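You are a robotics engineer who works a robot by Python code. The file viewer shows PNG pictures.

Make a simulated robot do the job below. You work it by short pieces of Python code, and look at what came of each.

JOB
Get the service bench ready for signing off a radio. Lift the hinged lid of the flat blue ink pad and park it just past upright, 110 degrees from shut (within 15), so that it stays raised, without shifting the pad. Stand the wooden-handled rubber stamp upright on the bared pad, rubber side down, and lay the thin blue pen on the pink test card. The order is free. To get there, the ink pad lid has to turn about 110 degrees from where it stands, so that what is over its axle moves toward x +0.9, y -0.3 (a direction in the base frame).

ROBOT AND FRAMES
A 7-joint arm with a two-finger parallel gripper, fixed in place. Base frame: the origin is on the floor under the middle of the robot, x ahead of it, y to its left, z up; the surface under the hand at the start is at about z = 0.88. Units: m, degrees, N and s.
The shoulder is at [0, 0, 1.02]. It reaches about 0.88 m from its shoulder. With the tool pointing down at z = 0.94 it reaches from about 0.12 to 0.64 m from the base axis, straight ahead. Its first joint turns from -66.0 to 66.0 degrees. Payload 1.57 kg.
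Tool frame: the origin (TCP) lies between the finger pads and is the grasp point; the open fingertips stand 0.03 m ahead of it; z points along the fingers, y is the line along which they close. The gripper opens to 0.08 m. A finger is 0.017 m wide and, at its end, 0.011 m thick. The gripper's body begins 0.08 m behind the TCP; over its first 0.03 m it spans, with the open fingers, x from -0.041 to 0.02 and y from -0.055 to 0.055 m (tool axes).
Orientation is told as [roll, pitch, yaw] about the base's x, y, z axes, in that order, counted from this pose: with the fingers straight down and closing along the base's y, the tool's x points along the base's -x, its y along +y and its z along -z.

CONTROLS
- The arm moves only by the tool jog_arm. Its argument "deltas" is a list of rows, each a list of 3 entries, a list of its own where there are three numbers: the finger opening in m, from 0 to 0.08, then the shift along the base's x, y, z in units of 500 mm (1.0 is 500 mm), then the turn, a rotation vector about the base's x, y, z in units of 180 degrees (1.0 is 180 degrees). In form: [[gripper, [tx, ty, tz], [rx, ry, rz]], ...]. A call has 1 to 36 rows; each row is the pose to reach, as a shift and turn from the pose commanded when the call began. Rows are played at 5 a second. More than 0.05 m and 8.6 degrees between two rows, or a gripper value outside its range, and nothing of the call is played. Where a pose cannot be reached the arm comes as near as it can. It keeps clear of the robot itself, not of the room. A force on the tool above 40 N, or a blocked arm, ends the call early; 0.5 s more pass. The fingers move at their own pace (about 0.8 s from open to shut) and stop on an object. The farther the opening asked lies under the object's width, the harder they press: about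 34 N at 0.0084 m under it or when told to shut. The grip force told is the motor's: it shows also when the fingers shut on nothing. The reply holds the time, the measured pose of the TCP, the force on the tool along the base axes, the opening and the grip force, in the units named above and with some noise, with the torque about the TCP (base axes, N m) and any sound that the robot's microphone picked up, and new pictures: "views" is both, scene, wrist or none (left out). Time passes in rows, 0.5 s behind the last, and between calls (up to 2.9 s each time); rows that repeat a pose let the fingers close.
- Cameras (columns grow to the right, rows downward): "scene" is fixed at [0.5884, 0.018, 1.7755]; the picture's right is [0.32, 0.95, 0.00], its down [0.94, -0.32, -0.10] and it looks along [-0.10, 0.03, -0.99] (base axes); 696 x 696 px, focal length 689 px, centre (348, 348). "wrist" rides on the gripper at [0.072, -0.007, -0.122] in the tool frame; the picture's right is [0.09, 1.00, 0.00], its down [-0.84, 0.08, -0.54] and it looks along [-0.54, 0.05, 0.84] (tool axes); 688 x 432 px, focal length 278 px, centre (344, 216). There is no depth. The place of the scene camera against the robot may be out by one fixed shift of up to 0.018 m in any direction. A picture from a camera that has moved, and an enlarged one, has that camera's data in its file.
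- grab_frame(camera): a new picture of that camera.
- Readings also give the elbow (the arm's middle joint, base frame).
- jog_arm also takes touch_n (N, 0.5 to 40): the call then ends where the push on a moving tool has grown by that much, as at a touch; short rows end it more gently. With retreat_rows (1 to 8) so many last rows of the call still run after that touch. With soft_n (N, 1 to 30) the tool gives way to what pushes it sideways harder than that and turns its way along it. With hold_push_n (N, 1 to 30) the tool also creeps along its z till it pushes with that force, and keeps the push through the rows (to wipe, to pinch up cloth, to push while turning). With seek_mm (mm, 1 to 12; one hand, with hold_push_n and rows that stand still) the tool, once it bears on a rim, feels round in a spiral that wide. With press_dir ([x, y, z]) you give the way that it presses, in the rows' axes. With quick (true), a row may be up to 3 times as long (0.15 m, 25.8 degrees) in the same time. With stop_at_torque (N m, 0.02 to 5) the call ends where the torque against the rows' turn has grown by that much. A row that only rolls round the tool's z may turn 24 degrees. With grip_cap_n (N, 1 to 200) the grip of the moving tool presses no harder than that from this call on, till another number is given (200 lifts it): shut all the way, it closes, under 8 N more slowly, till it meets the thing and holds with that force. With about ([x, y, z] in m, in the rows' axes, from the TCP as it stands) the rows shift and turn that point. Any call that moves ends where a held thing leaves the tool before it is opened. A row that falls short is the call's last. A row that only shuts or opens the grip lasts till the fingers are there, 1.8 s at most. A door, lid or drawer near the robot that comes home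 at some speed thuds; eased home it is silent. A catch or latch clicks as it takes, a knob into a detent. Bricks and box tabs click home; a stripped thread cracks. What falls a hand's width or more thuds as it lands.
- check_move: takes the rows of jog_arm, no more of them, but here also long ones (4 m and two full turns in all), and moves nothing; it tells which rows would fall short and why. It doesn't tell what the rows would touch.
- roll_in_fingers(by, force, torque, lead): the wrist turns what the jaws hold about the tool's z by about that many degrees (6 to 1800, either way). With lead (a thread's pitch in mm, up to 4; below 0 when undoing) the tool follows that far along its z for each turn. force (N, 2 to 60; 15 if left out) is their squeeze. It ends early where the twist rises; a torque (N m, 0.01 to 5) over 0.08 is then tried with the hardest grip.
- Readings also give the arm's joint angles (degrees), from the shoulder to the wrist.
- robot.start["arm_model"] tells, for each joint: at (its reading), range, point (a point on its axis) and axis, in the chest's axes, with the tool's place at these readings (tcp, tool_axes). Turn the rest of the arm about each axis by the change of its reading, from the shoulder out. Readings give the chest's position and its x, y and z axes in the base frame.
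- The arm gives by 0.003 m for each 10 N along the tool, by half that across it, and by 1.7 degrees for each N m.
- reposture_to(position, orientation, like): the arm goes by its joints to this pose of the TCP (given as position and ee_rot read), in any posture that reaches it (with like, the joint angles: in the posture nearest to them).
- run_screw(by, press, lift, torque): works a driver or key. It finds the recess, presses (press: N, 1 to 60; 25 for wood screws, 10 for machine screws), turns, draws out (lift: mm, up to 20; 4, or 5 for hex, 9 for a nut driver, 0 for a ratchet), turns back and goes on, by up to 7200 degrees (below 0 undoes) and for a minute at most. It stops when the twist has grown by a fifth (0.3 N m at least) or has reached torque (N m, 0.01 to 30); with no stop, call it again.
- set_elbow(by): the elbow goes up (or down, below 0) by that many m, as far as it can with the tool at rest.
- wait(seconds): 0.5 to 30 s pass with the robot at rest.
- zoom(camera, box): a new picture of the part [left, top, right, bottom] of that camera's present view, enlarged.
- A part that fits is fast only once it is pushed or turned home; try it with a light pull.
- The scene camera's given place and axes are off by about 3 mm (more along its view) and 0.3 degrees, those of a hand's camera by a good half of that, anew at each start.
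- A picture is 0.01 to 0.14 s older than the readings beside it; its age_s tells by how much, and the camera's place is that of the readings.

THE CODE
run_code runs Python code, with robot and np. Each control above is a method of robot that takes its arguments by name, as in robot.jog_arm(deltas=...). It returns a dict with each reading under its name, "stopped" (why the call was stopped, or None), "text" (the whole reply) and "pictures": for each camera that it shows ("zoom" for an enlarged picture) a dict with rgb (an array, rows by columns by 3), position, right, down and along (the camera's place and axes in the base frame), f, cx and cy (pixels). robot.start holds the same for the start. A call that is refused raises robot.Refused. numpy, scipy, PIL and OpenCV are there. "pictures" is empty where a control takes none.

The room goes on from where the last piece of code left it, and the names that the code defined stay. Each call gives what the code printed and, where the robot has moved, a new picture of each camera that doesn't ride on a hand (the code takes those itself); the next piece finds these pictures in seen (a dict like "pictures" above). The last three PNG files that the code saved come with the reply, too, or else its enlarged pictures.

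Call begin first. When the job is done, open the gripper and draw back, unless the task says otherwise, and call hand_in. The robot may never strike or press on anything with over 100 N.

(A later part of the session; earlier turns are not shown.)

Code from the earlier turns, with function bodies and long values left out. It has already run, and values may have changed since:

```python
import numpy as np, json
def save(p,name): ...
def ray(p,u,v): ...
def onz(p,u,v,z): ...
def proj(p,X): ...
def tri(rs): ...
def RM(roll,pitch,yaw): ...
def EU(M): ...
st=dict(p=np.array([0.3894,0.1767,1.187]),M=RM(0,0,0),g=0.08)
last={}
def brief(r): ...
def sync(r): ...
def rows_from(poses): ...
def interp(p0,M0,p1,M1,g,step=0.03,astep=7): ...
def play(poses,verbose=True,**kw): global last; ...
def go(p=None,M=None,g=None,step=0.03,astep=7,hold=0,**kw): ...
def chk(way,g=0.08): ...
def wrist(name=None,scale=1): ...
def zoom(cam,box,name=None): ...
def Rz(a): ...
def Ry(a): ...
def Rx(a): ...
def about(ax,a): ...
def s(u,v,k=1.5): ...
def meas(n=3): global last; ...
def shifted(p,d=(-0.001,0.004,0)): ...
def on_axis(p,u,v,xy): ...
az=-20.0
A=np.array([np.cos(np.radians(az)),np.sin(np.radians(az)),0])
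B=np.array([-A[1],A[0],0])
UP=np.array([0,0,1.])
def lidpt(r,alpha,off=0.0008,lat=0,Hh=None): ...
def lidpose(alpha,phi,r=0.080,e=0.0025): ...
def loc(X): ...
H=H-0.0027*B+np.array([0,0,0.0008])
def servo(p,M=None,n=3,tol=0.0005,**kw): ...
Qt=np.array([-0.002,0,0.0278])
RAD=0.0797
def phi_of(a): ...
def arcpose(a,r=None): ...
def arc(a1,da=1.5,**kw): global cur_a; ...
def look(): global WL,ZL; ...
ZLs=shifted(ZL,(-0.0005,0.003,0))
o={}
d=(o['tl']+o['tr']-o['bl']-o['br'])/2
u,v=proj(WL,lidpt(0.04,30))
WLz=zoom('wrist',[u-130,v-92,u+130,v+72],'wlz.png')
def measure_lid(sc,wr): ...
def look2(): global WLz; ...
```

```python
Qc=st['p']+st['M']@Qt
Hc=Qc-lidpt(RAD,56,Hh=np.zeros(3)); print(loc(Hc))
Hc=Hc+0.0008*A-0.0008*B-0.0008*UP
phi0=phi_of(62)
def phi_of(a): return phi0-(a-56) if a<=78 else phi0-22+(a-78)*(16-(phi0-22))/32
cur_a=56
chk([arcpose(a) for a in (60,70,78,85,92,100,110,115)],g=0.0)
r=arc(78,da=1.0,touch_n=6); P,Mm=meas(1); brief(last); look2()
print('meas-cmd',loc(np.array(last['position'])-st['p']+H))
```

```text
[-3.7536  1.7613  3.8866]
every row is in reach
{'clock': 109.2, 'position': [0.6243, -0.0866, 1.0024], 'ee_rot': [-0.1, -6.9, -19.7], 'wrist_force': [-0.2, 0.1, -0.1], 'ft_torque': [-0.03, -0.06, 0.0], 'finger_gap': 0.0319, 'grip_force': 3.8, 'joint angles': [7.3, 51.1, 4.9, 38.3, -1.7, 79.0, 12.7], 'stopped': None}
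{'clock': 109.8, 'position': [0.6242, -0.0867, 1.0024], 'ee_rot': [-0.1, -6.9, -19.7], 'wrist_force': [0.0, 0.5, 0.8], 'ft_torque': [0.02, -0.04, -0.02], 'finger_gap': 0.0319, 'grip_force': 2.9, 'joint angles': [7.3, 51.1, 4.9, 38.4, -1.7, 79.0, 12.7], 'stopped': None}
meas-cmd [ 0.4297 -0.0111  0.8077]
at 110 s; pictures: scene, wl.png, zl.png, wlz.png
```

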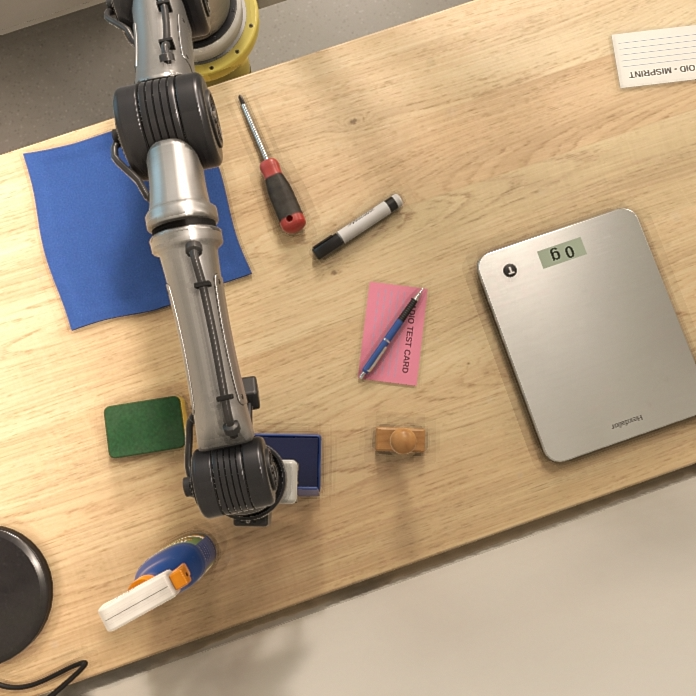

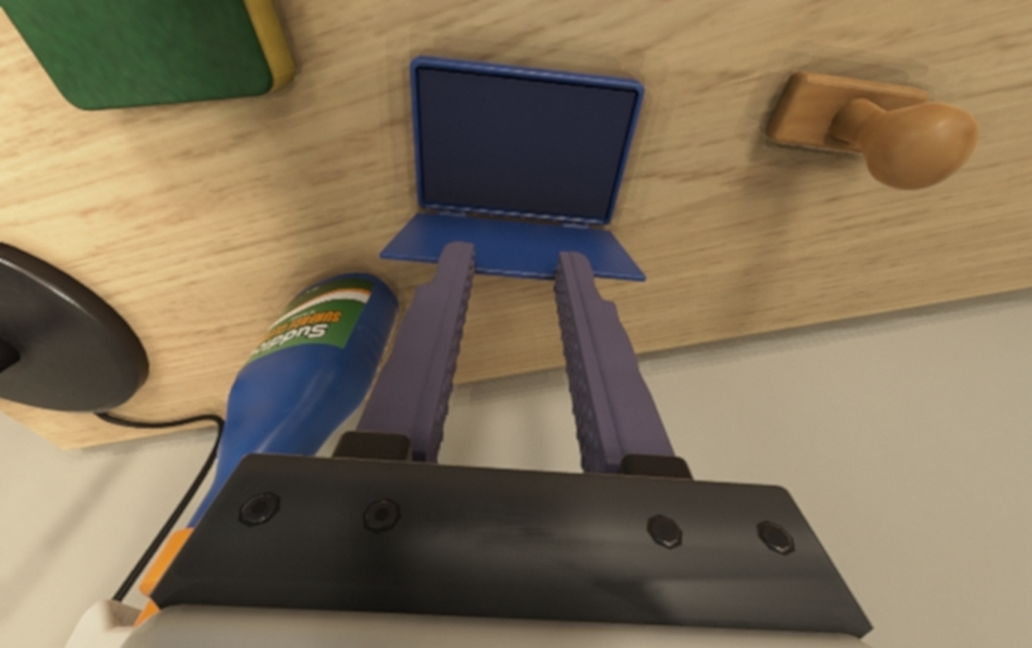

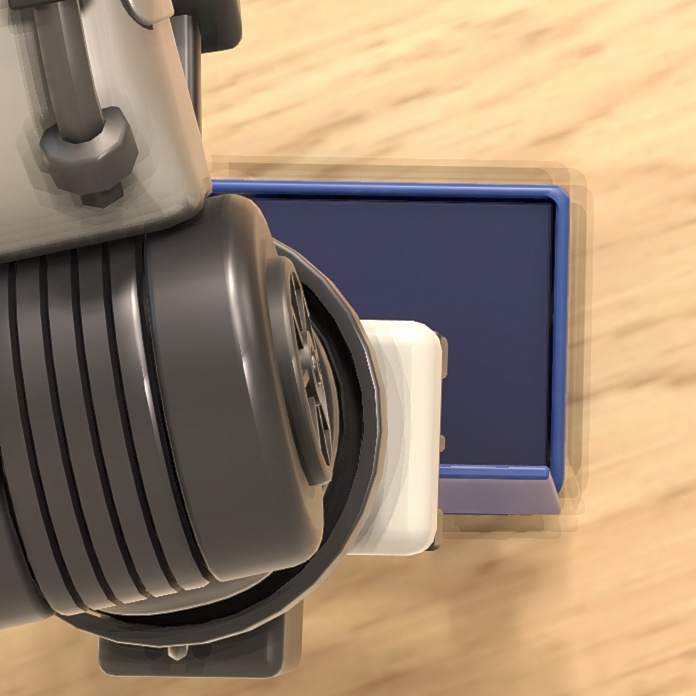

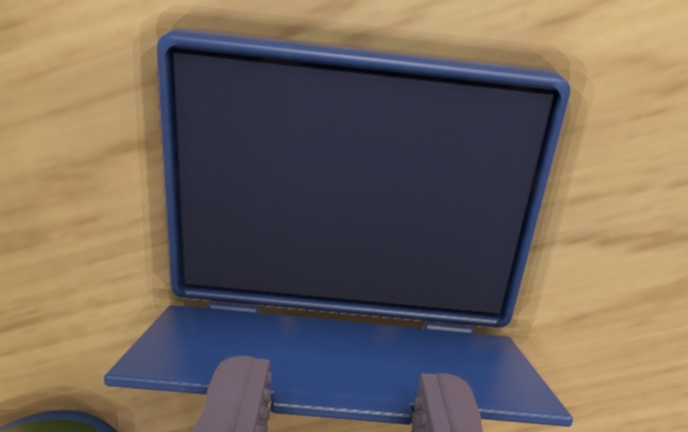

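```python
def force(t=0.8):
    global last
    r=robot.wait(seconds=t); last=r; F=np.array(r['wrist_force']); return np.array([F@A,F@B,F[2]])
def rad_force(a):
    F=force(); ar=np.radians(a); return F, float(-F[0]*np.cos(ar)+F[2]*np.sin(ar))
print(rad_force(78))
for i in range(7):
    RAD-=0.0008
    p,M=arcpose(78); go(p,M,hold=1,verbose=False)
    F,fr=rad_force(78); print(round(RAD,4),F,round(fr,2),last['position'],last['finger_gap'],last['grip_force'])
    if fr>2.0: break
look2()
```

```text
(array([-0.2733, -0.4187,  0.8   ]), 0.8393343173539008)
0.0789 [-0.3244 -0.863   2.1   ] 2.12 [0.6241, -0.0866, 1.0023] 0.0319 3.2
at 112 s; pictures: scene, wl.png, zl.png, wlz.png
```

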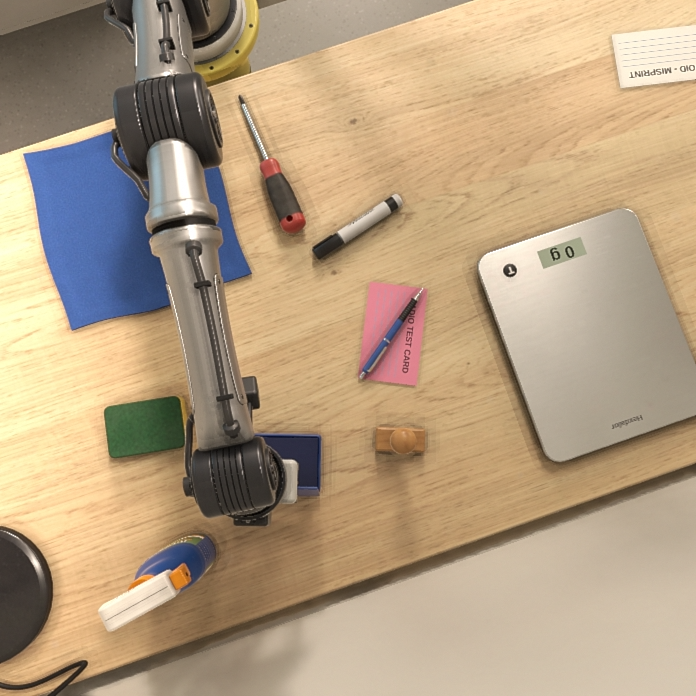

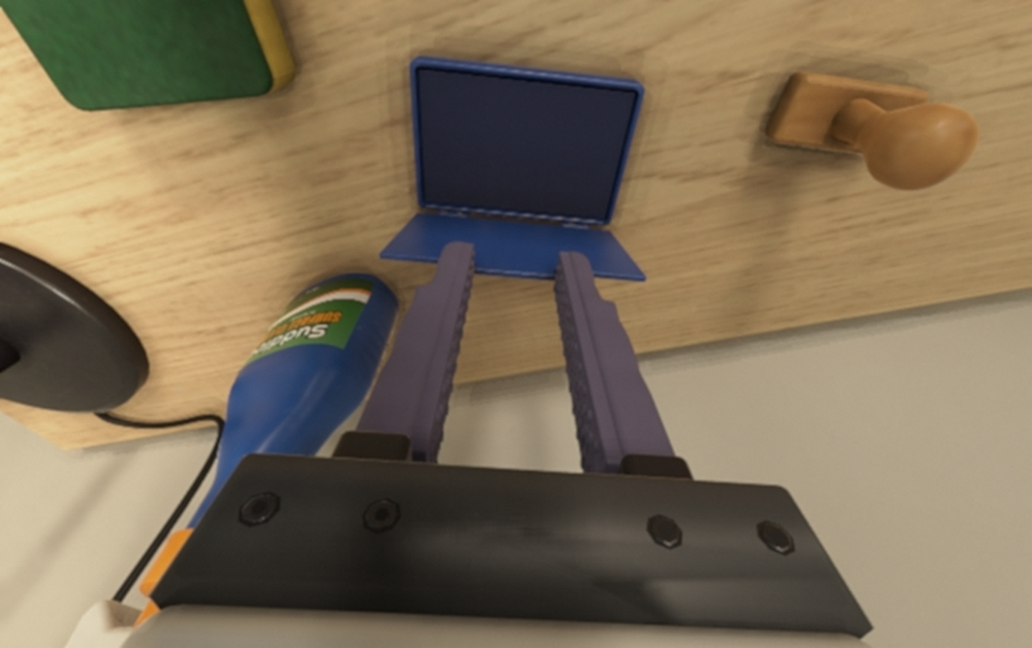

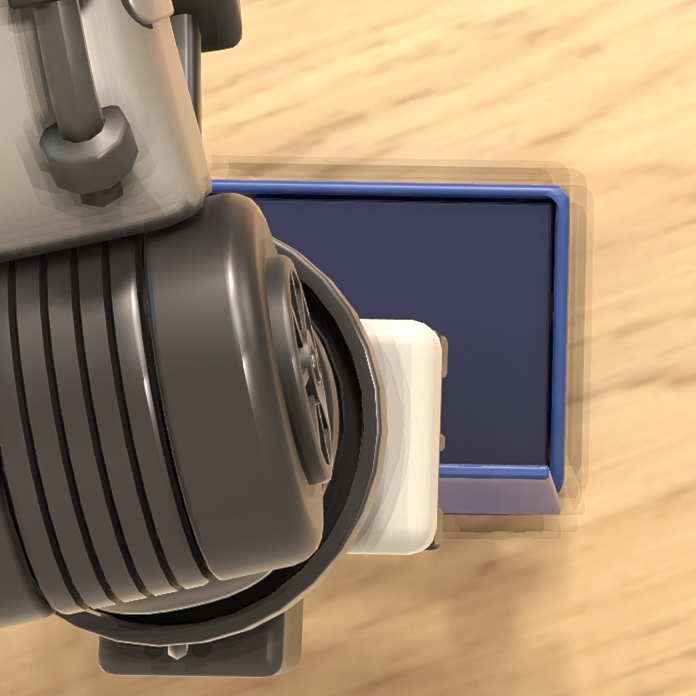

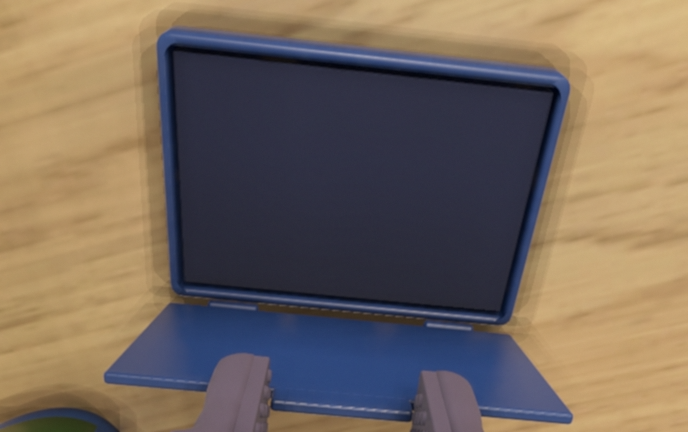

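```python
def front_edge():
    z=zoom('scene',[215,400,345,530]); im=np.asarray(z['rgb']).astype(int)
    m=(im[...,2]>im[...,0]+25)
    vs=[np.argmax(m[120:,u])+120 for u in range(480,540,6)]
    us=[695-np.argmax(m[v,::-1]) for v in range(215,260,6)]
    return float(np.median(vs)),float(np.median(us))
print(front_edge())
def step_to(a):
    global RAD
    r=arc(a,da=1.0,verbose=False)
    for k in range(3):
        F,fr=rad_force(a)
        if 1.3<fr<4.5: break
        RAD+= -0.0007 if fr<=1.3 else 0.0007
        p,M=arcpose(a); go(p,M,hold=1,verbose=False)
    fe=front_edge(); print(a,'RAD',round(RAD,4),'F',F,round(fr,2),'edge',fe,last['finger_gap'],last['grip_force'],last['ft_torque'])
    return fe
for a in (82,86,90,94,98):
    fe=step_to(a)
    if abs(fe[0]-184)>12: break
look2()
```

```text
(185.0, 567.0)
82 RAD 0.0789 F [-0.5552 -0.5213  2.7   ] 2.75 edge (188.0, 567.0) 0.032 4.1 [0.07, -0.01, 0.02]
86 RAD 0.0775 F [-0.5296 -0.2992  2.6   ] 2.63 edge (203.0, 568.0) 0.0319 3.4 [-0.01, -0.01, -0.01]
at 119 s; pictures: scene, wl.png, zl.png, wlz.png
```

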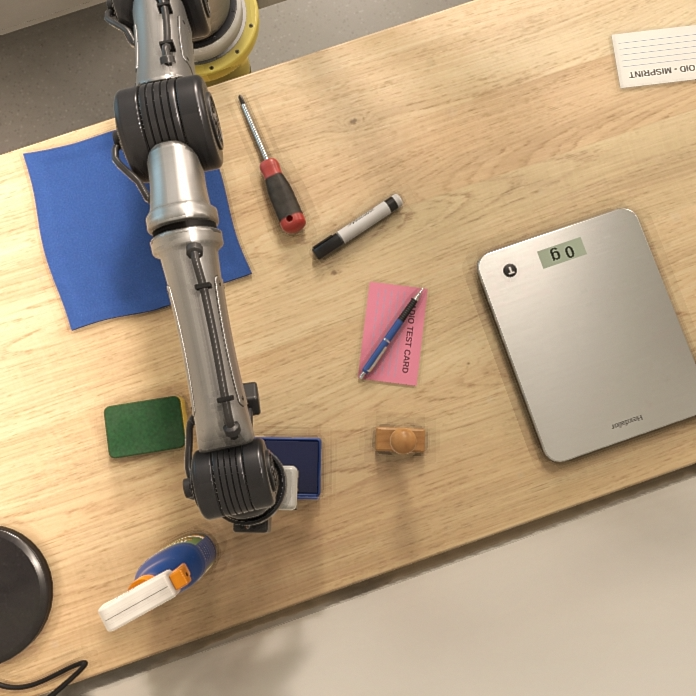

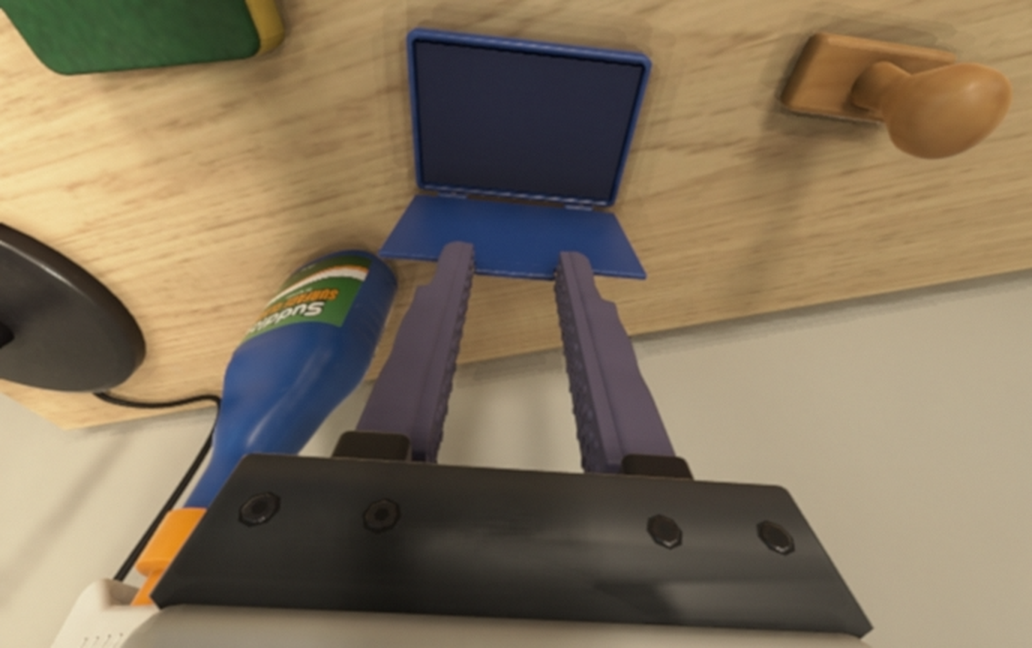

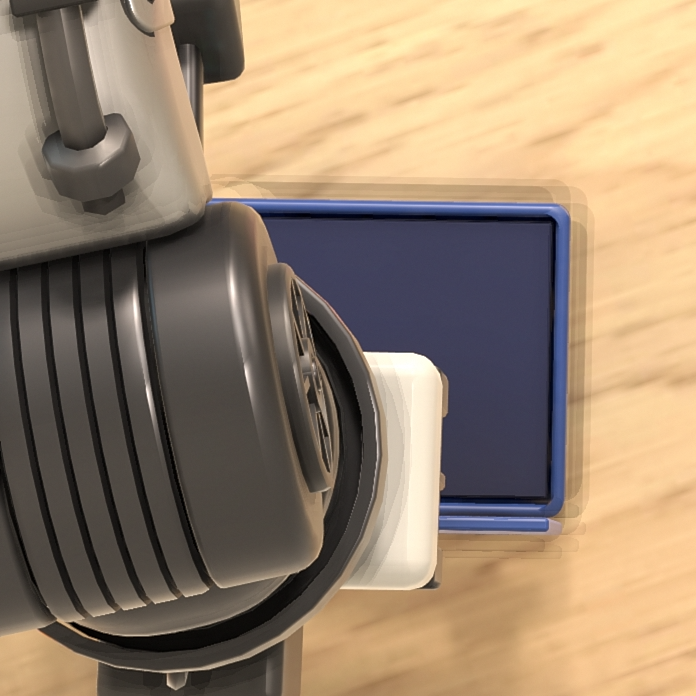

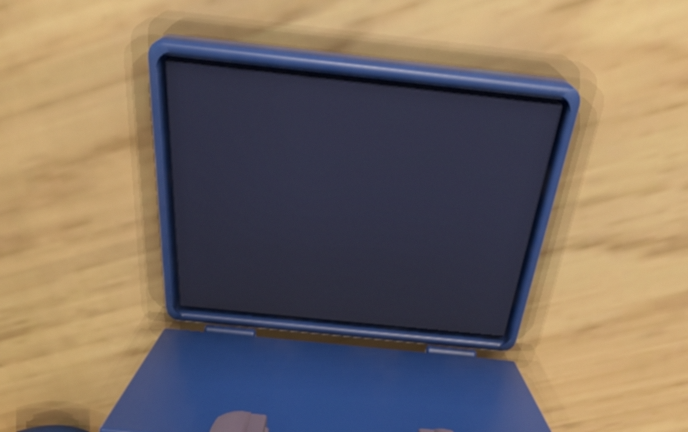

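```python
for n,b in dict(fl=(163,54),fr=(567,102),bl=(179,307),br=(505,338)).items(): print('inner rim',n,loc(onz(WLz,*b,0.892)))
ZLs=shifted(ZL,(-0.0005,0.003,0))
print(loc(tri([ray(ZLs,554,220),ray(WLz,567,102)])[0]),loc(tri([ray(ZLs,550,504),ray(WLz,505,338)])[0]))
X1=tri([ray(ZLs,549,525),ray(WL,644/1.5,275/1.5)]); X2=tri([ray(ZLs,562,528),ray(WLz,514,362)]); print(loc(X1[0]),loc(X2[0]),X1[1],X2[1])
d=loc(X1[0])-loc(X2[0]); print(np.degrees(np.arctan2(d[2],-d[0])))
brief(last)
```

```text
inner rim fl [-68.5694 -49.6526  -1.    ]
inner rim fr [-67.954   53.6937  -1.    ]
inner rim bl [ -2.9465 -49.36    -1.    ]
inner rim br [-2.9681 53.3332 -1.    ]
[-67.6127  53.0246   0.636 ] [-0.7839 53.7107 -4.6112]
[-4.2802 56.5409 72.4543] [ 4.0577 56.895   1.703 ] [0.0004570588814549854, 0.0004570588814549509] [0.0007524919360367729, 0.0007524919360367714]
83.27879718297714
{'clock': 118.6, 'position': [0.6333, -0.0898, 1.0033], 'ee_rot': [-0.2, -9.2, -19.9], 'wrist_force': [-0.6, -0.1, 2.6], 'ft_torque': [-0.01, -0.01, -0.01], 'finger_gap': 0.0319, 'grip_force': 3.4, 'joint angles': [7.4, 51.4, 5.0, 37.8, -2.2, 76.8, 12.8], 'stopped': None}
at 119 s; pictures: none, as the robot has not moved
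```

```python
go(st['p']+0.0016*UP,hold=2,verbose=False); print(rad_force(83),front_edge())
go(st['p']-0.0042*A,step=0.001,hold=3,verbose=False); print(rad_force(83),front_edge())
for i in range(8):
    go(st['p']-0.0007*UP,hold=1,verbose=False)
    F,fr=rad_force(83); print(F,round(fr,2),last['position'])
    if fr>3.8: break
print(front_edge()); look2()
```

```text
(array([-0.8713, -0.53  , -0.9   ]), -0.7871081678390357) (204.5, 568.0)
(array([-1.0337, -0.3762,  0.    ]), 0.12597169496762503) (187.0, 572.0)
[ 0.4014  0.3589 -0.2   ] -0.25 [0.6318, -0.0891, 1.0032]
[0.094  0.0342 1.1   ] 1.08 [0.6318, -0.0891, 1.0029]
[-0.2135 -0.2905  2.9   ] 2.9 [0.6318, -0.0891, 1.0029]
[-0.3417 -0.2308  2.2   ] 2.23 [0.6306, -0.0885, 1.0016]
[0.7262 0.0515 1.4   ] 1.3 [0.6295, -0.0891, 1.0015]
[-0.7946  0.1365  4.    ] 4.07 [0.6295, -0.0891, 1.0014]
(188.0, 567.5)
at 131 s; pictures: scene, wl.png, zl.png, wlz.png
```

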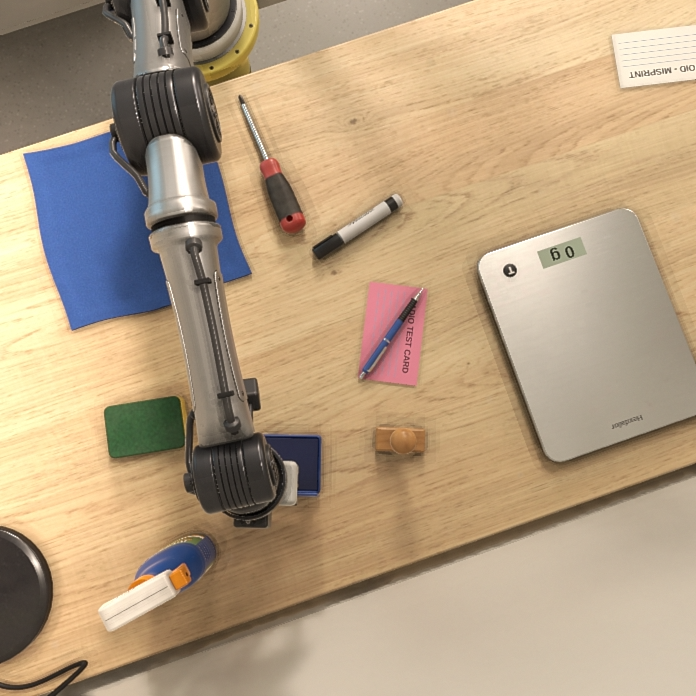

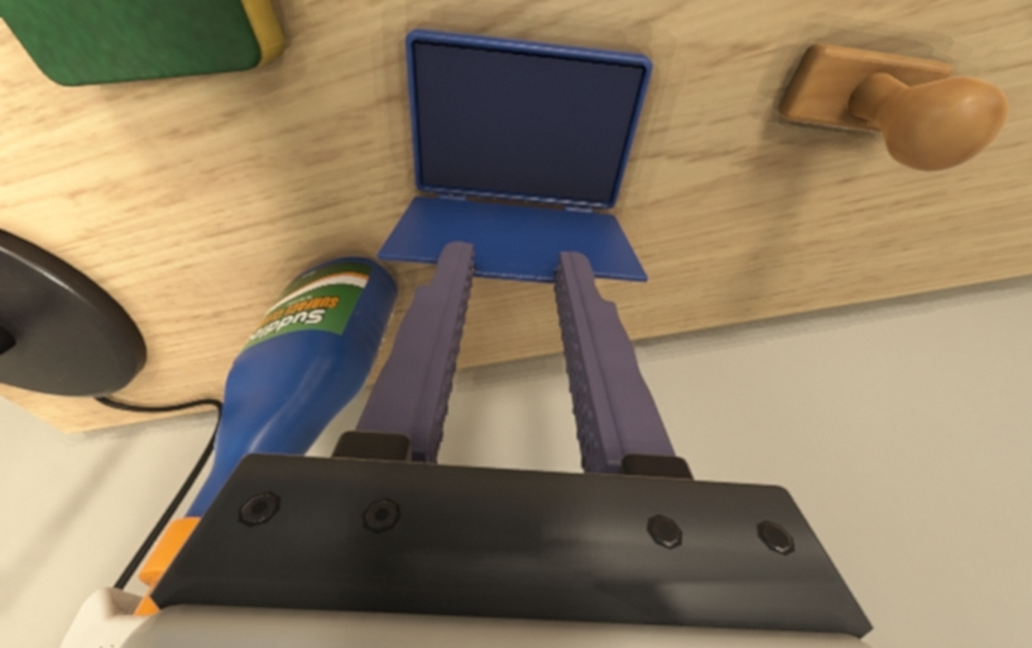

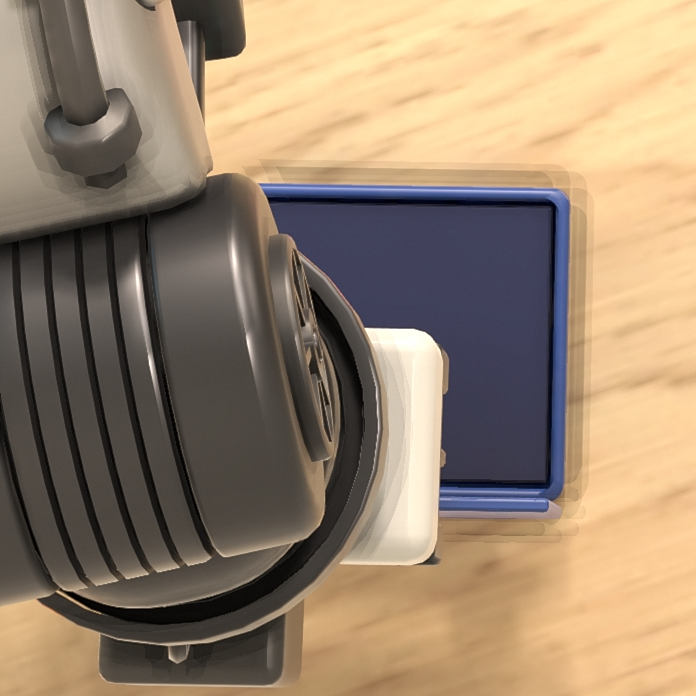

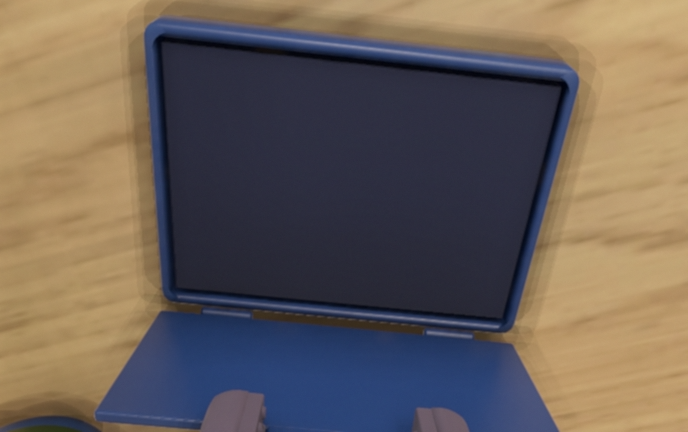

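```python
RAD=0.0775; phi1=phi_of(86)
Qc=st['p']+st['M']@Qt
Hc=Qc-lidpt(RAD,83,Hh=np.zeros(3)); print(loc(Hc),phi1)
def phi_of(a): return phi1+(a-83)*(16-phi1)/27
cur_a=83
chk([arcpose(a) for a in (88,92,100,110,115)],g=0.0)
def step_to(a,lo=2.8,hi=6.0,dr=0.0003):
    global RAD
    RAD-=dr
    r=arc(a,da=1.0,verbose=False)
    for k in range(3):
        F,fr=rad_force(a)
        if lo<fr<hi: break
        RAD+= -0.0006 if fr<=lo else 0.0006
        p,M=arcpose(a); go(p,M,hold=1,verbose=False)
    fe=front_edge(); print(a,'RAD',round(RAD,4),'F',F,round(fr,2),'edge',fe,last['finger_gap'],last['grip_force'],last['ft_torque'])
    return fe
for a in (86,89,92,95,98):
    fe=step_to(a)
    if abs(fe[0]-184)>13: break
look2()
```

```text
[-3.1108  0.9613  0.8338] 8.990909090909092
every row is in reach
86 RAD 0.0772 F [-0.0086  0.3161  3.5   ] 3.49 edge (189.0, 567.0) 0.0319 4.1 [0.01, 0.02, 0.0]
89 RAD 0.0763 F [-0.8288  0.2304  4.    ] 4.01 edge (192.5, 567.0) 0.0319 3.4 [-0.03, 0.01, 0.0]
92 RAD 0.076 F [0.0169 0.5383 4.5   ] 4.5 edge (195.0, 566.0) 0.032 3.2 [-0.02, -0.02, -0.03]
ERR 0.005479705177133827 clock: 138.7
position: [0.6464, -0.0929, 1.0002]
ee_rot: [0.0, -12.2, -19.9]
wrist_force: [0.2, -1.2, 3.7]
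mean force: [-0.45, -0.41, 4.14]
ft_torque: [0.01, 0.04, 0.01]
finger_gap: 0.032
grip_force: 3.6
joint angles: [7.4, 51.0, 5.9, 38.4, -2.7, 72.9, 13.1]
elbow: [0.3111, -0.0371, 1.2101]
joints allow a turn about the tool's z of: [150.0, -180.0]
chest position: [-0.0007, -0.0001, 1.0199]
chest axes: [[1.0, 0.0, 0.0001], [0.0, 1.0, 0.0], [-0.0001, 0.0, 1.0]]
95 RAD 0.0757 F [-0.4609 -1.6576  3.5   ] 3.45 edge (199.0, 567.0) 0.032 3.3 [-0.02, 0.02, -0.03]
at 140 s; pictures: scene, wl.png, zl.png, wlz.png
```

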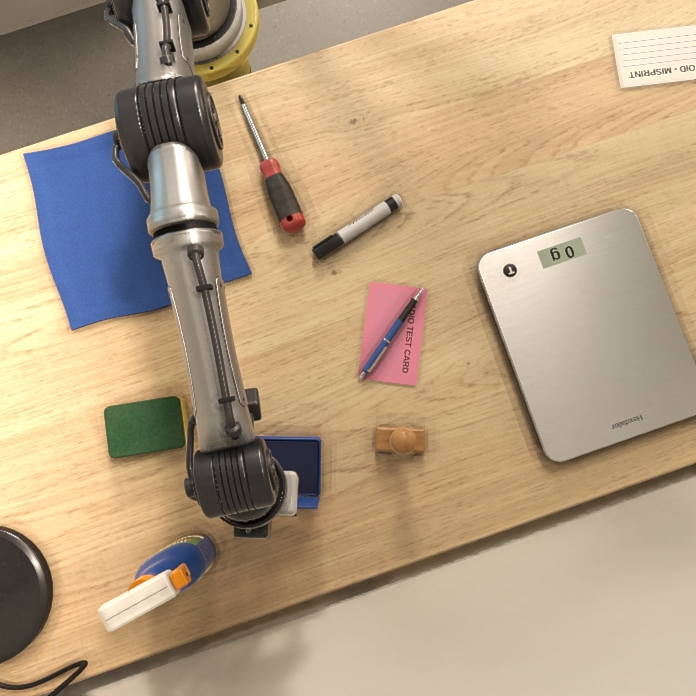

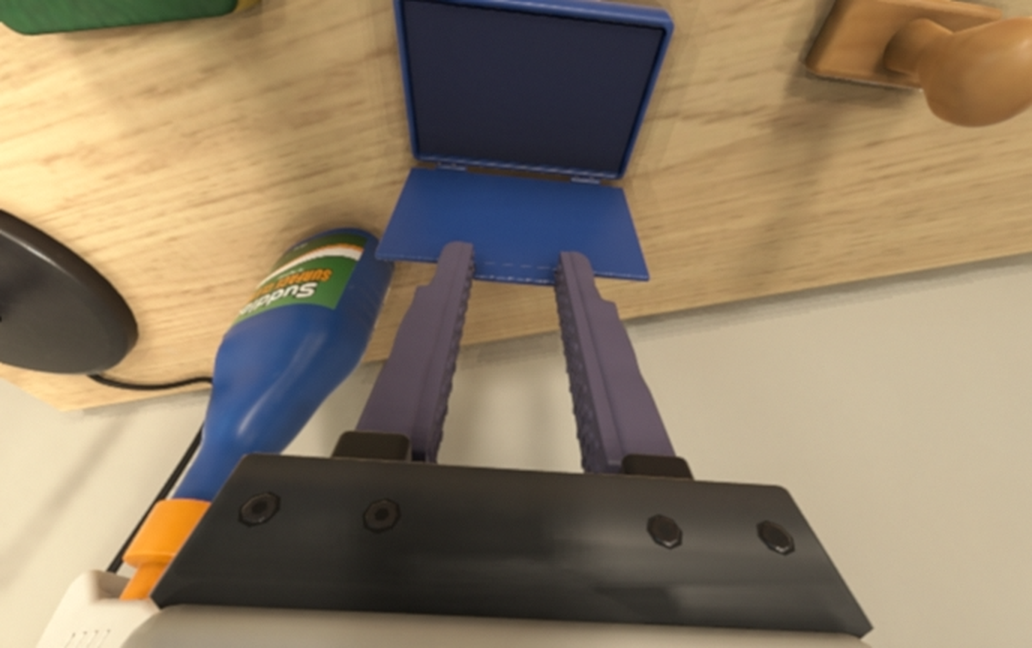

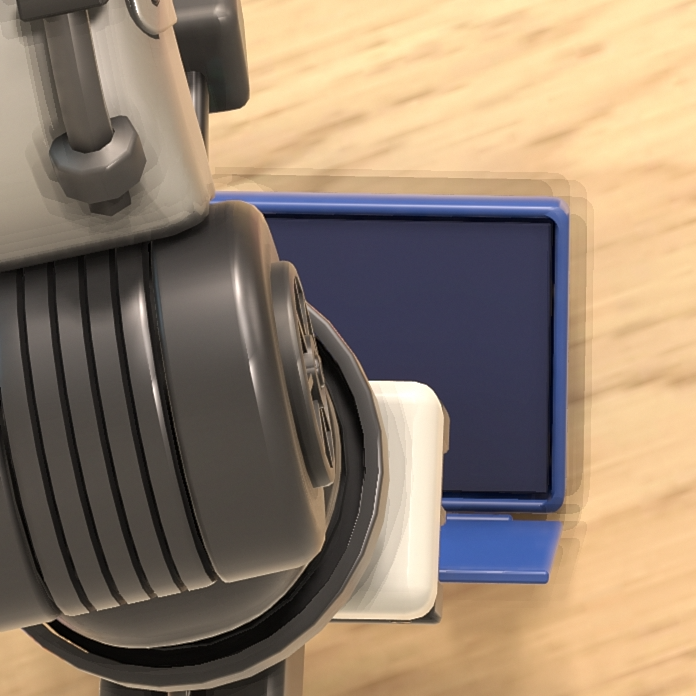

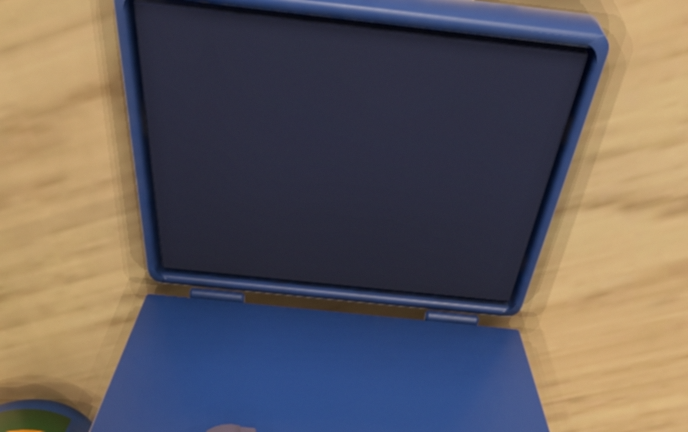

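```python
ZLs=shifted(ZL,(-0.0005,0.003,0))
f=tri([ray(ZLs,554,220),ray(WLz,592,47)]); b=tri([ray(ZLs,550,499),ray(WLz,514,303)]); print(loc(f[0]),loc(b[0]),f[1],b[1])
d=loc(f[0])-loc(b[0]); print('base tilt',np.degrees(np.arctan2(d[2],-d[0])))
X1=tri([ray(ZLs,548,576),ray(WL,648/1.5,277/1.5)]); X2=tri([ray(ZLs,560,521),ray(WLz,520,330)]); print(loc(X1[0]),loc(X2[0]),X1[1],X2[1])
d=loc(X1[0])-loc(X2[0]); print('lid',np.degrees(np.arctan2(d[2],-d[0])))
for i in range(5):
    go(st['p']+0.0007*UP,hold=1,verbose=False)
    F,fr=rad_force(95); print(F,round(fr,2),last['position'],front_edge())
    if fr<0.6: break
look2()
```

```text
[-67.7413  53.1433   4.5201] [-2.0676 53.7298 -4.1907] [0.0006358951509291411, 0.0006358951509290882] [0.0008547205106004018, 0.0008547205106003939]
base tilt 7.5554320053396795
[ 6.7683 56.3077 72.2488] [ 2.571  56.1373  2.7583] [0.00012397829996781533, 0.00012397829996775323] [0.00037875563816553635, 0.00037875563816545385]
lid 93.4564957828092
ERR 0.004875098107227268 clock: 140.0
position: [0.6463, -0.093, 1.0002]
ee_rot: [0.0, -12.2, -19.9]
wrist_force: [0.1, 0.7, 2.7]
ft_torque: [-0.05, -0.01, -0.03]
finger_gap: 0.032
grip_force: 3.0
joint angles: [7.4, 51.0, 5.9, 38.4, -2.7, 72.9, 13.0]
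elbow: [0.3111, -0.0371, 1.2101]
joints allow a turn about the tool's z of: [150.0, -180.0]
chest position: [-0.0006, -0.0001, 1.0199]
chest axes: [[1.0, 0.0, 0.0], [0.0, 1.0, 0.0], [0.0, 0.0, 1.0]]
[-0.4018  0.8115  3.    ] 2.95 [0.646, -0.0933, 1.0003] (197.5, 565.0)
ERR 0.00414847568959694 clock: 141.4
position: [0.6459, -0.0932, 1.0003]
ee_rot: [0.0, -12.2, -19.9]
wrist_force: [0.0, -0.1, 3.1]
ft_torque: [-0.01, 0.03, 0.01]
finger_gap: 0.032
grip_force: 3.1
joint angles: [7.4, 50.9, 5.9, 38.5, -2.7, 72.9, 13.0]
elbow: [0.3109, -0.0421, 1.2149]
joints allow a turn about the tool's z of: [150.0, -180.0]
chest position: [-0.0006, -0.0001, 1.0199]
chest axes: [[1.0, 0.0, 0.0], [0.0, 1.0, 0.0], [0.0, 0.0, 1.0]]
[-1.0938  0.6661  2.2   ] 2.1 [0.6459, -0.0932, 1.0003] (196.5, 565.5)
[ 0.701  -1.3411  2.4   ] 2.45 [0.6459, -0.0926, 1.0004] (196.0, 568.0)
[-0.1454  0.692   1.    ] 0.98 [0.6429, -0.0937, 0.999] (191.0, 569.0)
[-0.3244 -0.863  -1.1   ] -1.12 [0.6435, -0.0933, 1.0018] (196.0, 569.0)
at 146 s; pictures: scene, wl.png, zl.png, wlz.png
```

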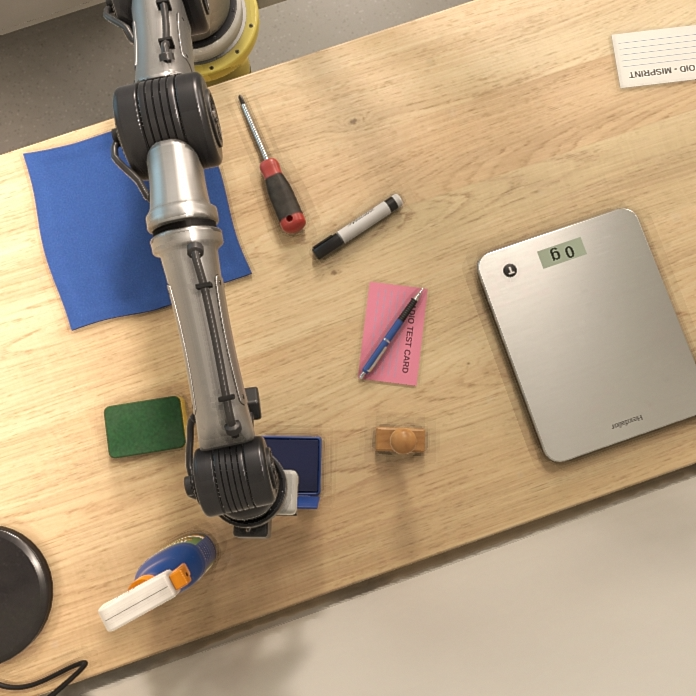

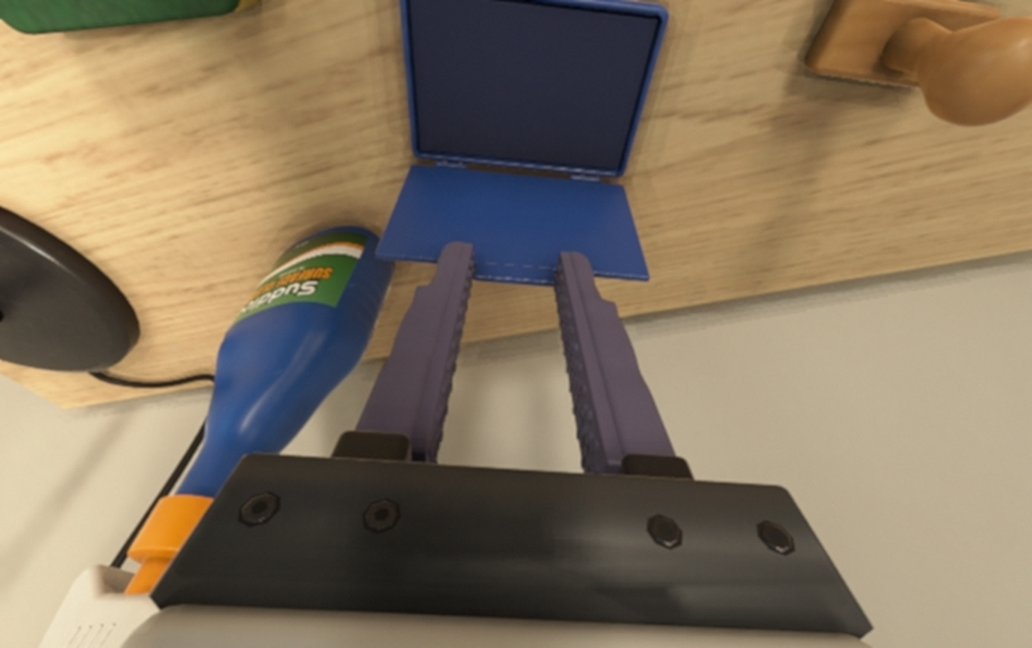

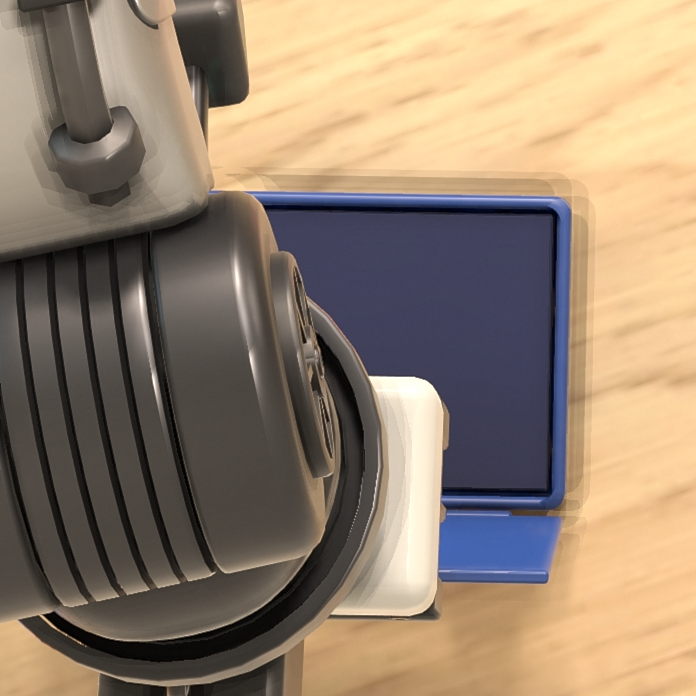

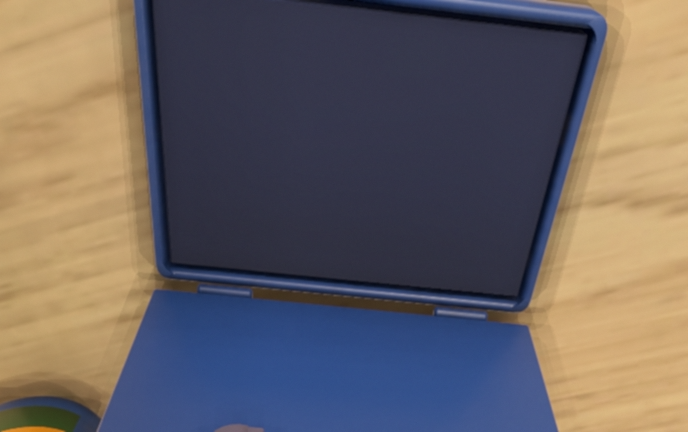

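```python
go(st['p']-0.0026*A-0.0004*UP,step=0.001,hold=3,verbose=False); print(rad_force(95),front_edge())
r=go(g=0.037,hold=5); print(front_edge()); print(r['text'])
look2()
```

```text
(array([ 0.3503, -0.0853, -1.1   ]), -1.0652824814799515) (182.0, 565.0)
{'clock': 150.0, 'position': [0.6406, -0.0931, 1.0012], 'ee_rot': [0.0, -12.4, -19.8], 'wrist_force': [0.1, 0.2, -0.9], 'ft_torque': [0.02, 0.01, 0.01], 'finger_gap': 0.0367, 'grip_force': 0.1, 'joint angles': [7.4, 49.2, 6.9, 40.4, -2.8, 71.5, 13.2], 'stopped': None}
(181.0, 565.0)
clock: 150.0
position: [0.6406, -0.0931, 1.0012]
ee_rot: [0.0, -12.4, -19.8]
wrist_force: [0.1, 0.2, -0.9]
mean force: [-0.05, -0.07, 0.11]
ft_torque: [0.02, 0.01, 0.01]
finger_gap: 0.0367
grip_force: 0.1
joint angles: [7.4, 49.2, 6.9, 40.4, -2.8, 71.5, 13.2]
elbow: [0.3056, -0.0398, 1.2242]
joints allow a turn about the tool's z of: [150.0, -180.0]
chest position: [-0.0006, -0.0001, 1.0199]
chest axes: [[1.0, 0.0, 0.0], [0.0, 1.0, 0.0], [0.0, 0.0, 1.0]]
at 150 s; pictures: scene, wl.png, zl.png, wlz.png
```

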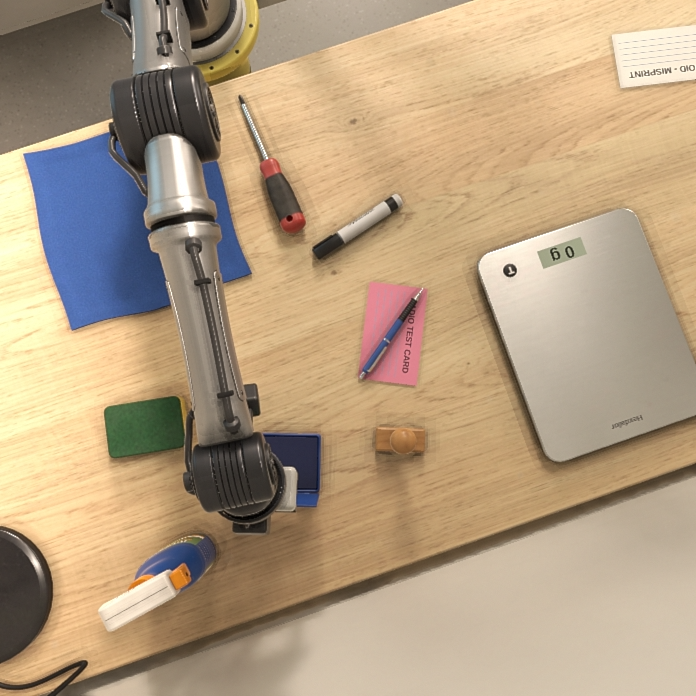

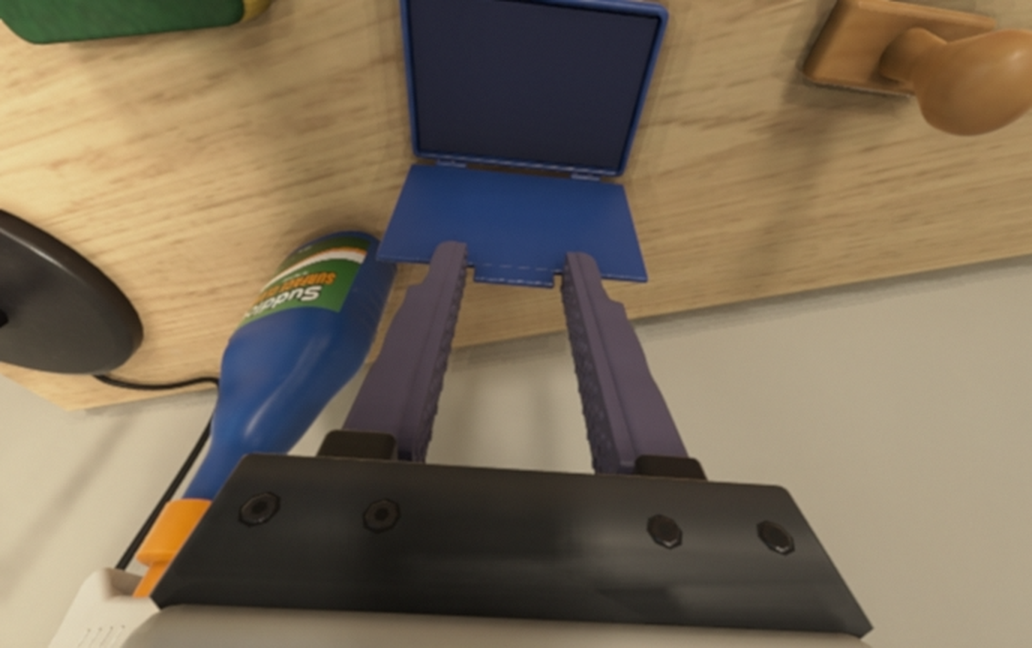

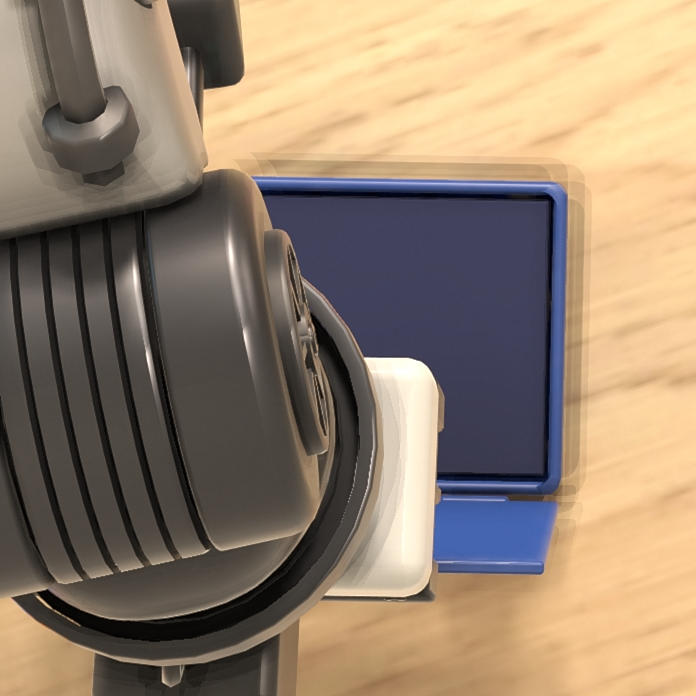

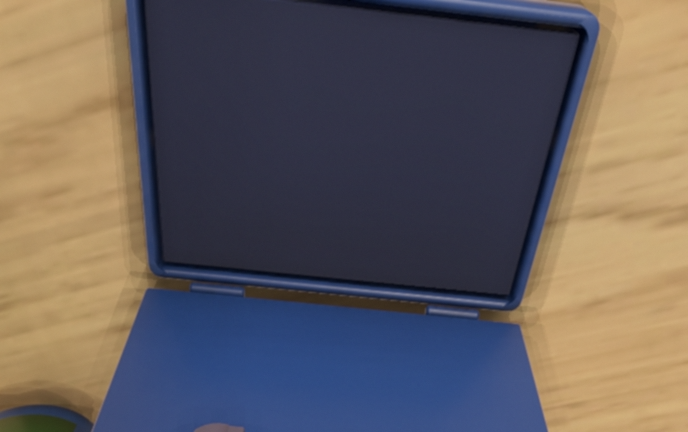

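```python
go(st['p']+0.018*UP-0.003*A,step=0.003,grip_cap_n=200)
Ct=np.array([-0.0085,0,0.03])
def pushpose(a,r=0.064,phi=22):
    M=RM(0,-phi,az); return lidpt(r,a,off=0,Hh=H+0.001*B)-M@Ct,M
p,M=pushpose(80)
go(p+0.03*UP,M,step=0.008,astep=3)
go(p,M,step=0.008,hold=2)
P,Mm=meas(1); print(loc(P+Mm@Ct))
look2(); print(front_edge())
```

```text
{'clock': 151.7, 'position': [0.6401, -0.0922, 1.0165], 'ee_rot': [0.0, -12.4, -19.8], 'wrist_force': [-0.2, -0.8, 0.1], 'ft_torque': [-0.02, 0.02, 0.01], 'finger_gap': 0.0367, 'grip_force': 0.0, 'joint angles': [7.3, 49.4, 5.5, 39.0, -2.8, 74.1, 13.2], 'stopped': None}
ERR 0.004107864359765368 clock: 152.9
position: [0.6208, -0.0861, 1.013]
ee_rot: [0.2, -22.4, -19.9]
wrist_force: [-0.2, 0.2, -0.1]
ft_torque: [0.03, 0.02, 0.02]
finger_gap: 0.0367
grip_force: 0.0
joint angles: [6.0, 32.7, 16.4, 58.0, -6.5, 51.4, 17.0]
elbow: [0.2566, -0.0261, 1.2755]
joints allow a turn about the tool's z of: [150.0, -190.0]
chest position: [-0.0006, -0.0001, 1.0199]
chest axes: [[1.0, 0.0, 0.0], [0.0, 1.0, 0.0], [0.0, 0.0, 1.0]]
{'clock': 152.9, 'position': [0.6208, -0.0861, 1.013], 'ee_rot': [0.2, -22.4, -19.9], 'wrist_force': [-0.2, 0.2, -0.1], 'ft_torque': [0.03, 0.02, 0.02], 'finger_gap': 0.0367, 'grip_force': 0.0, 'joint angles': [6.0, 32.7, 16.4, 58.0, -6.5, 51.4, 17.0], 'stopped': None}
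{'clock': 154.1, 'position': [0.619, -0.0852, 0.9832], 'ee_rot': [0.1, -22.4, -19.9], 'wrist_force': [0.5, 0.5, 0.4], 'ft_torque': [-0.02, 0.0, 0.0], 'finger_gap': 0.0367, 'grip_force': 0.0, 'joint angles': [6.0, 32.9, 18.8, 59.9, -7.0, 46.9, 17.7], 'stopped': None}
[-9.6632  0.6678 65.7021]
(181.0, 565.0)
at 155 s; pictures: scene, wl.png, zl.png, wlz.png
```

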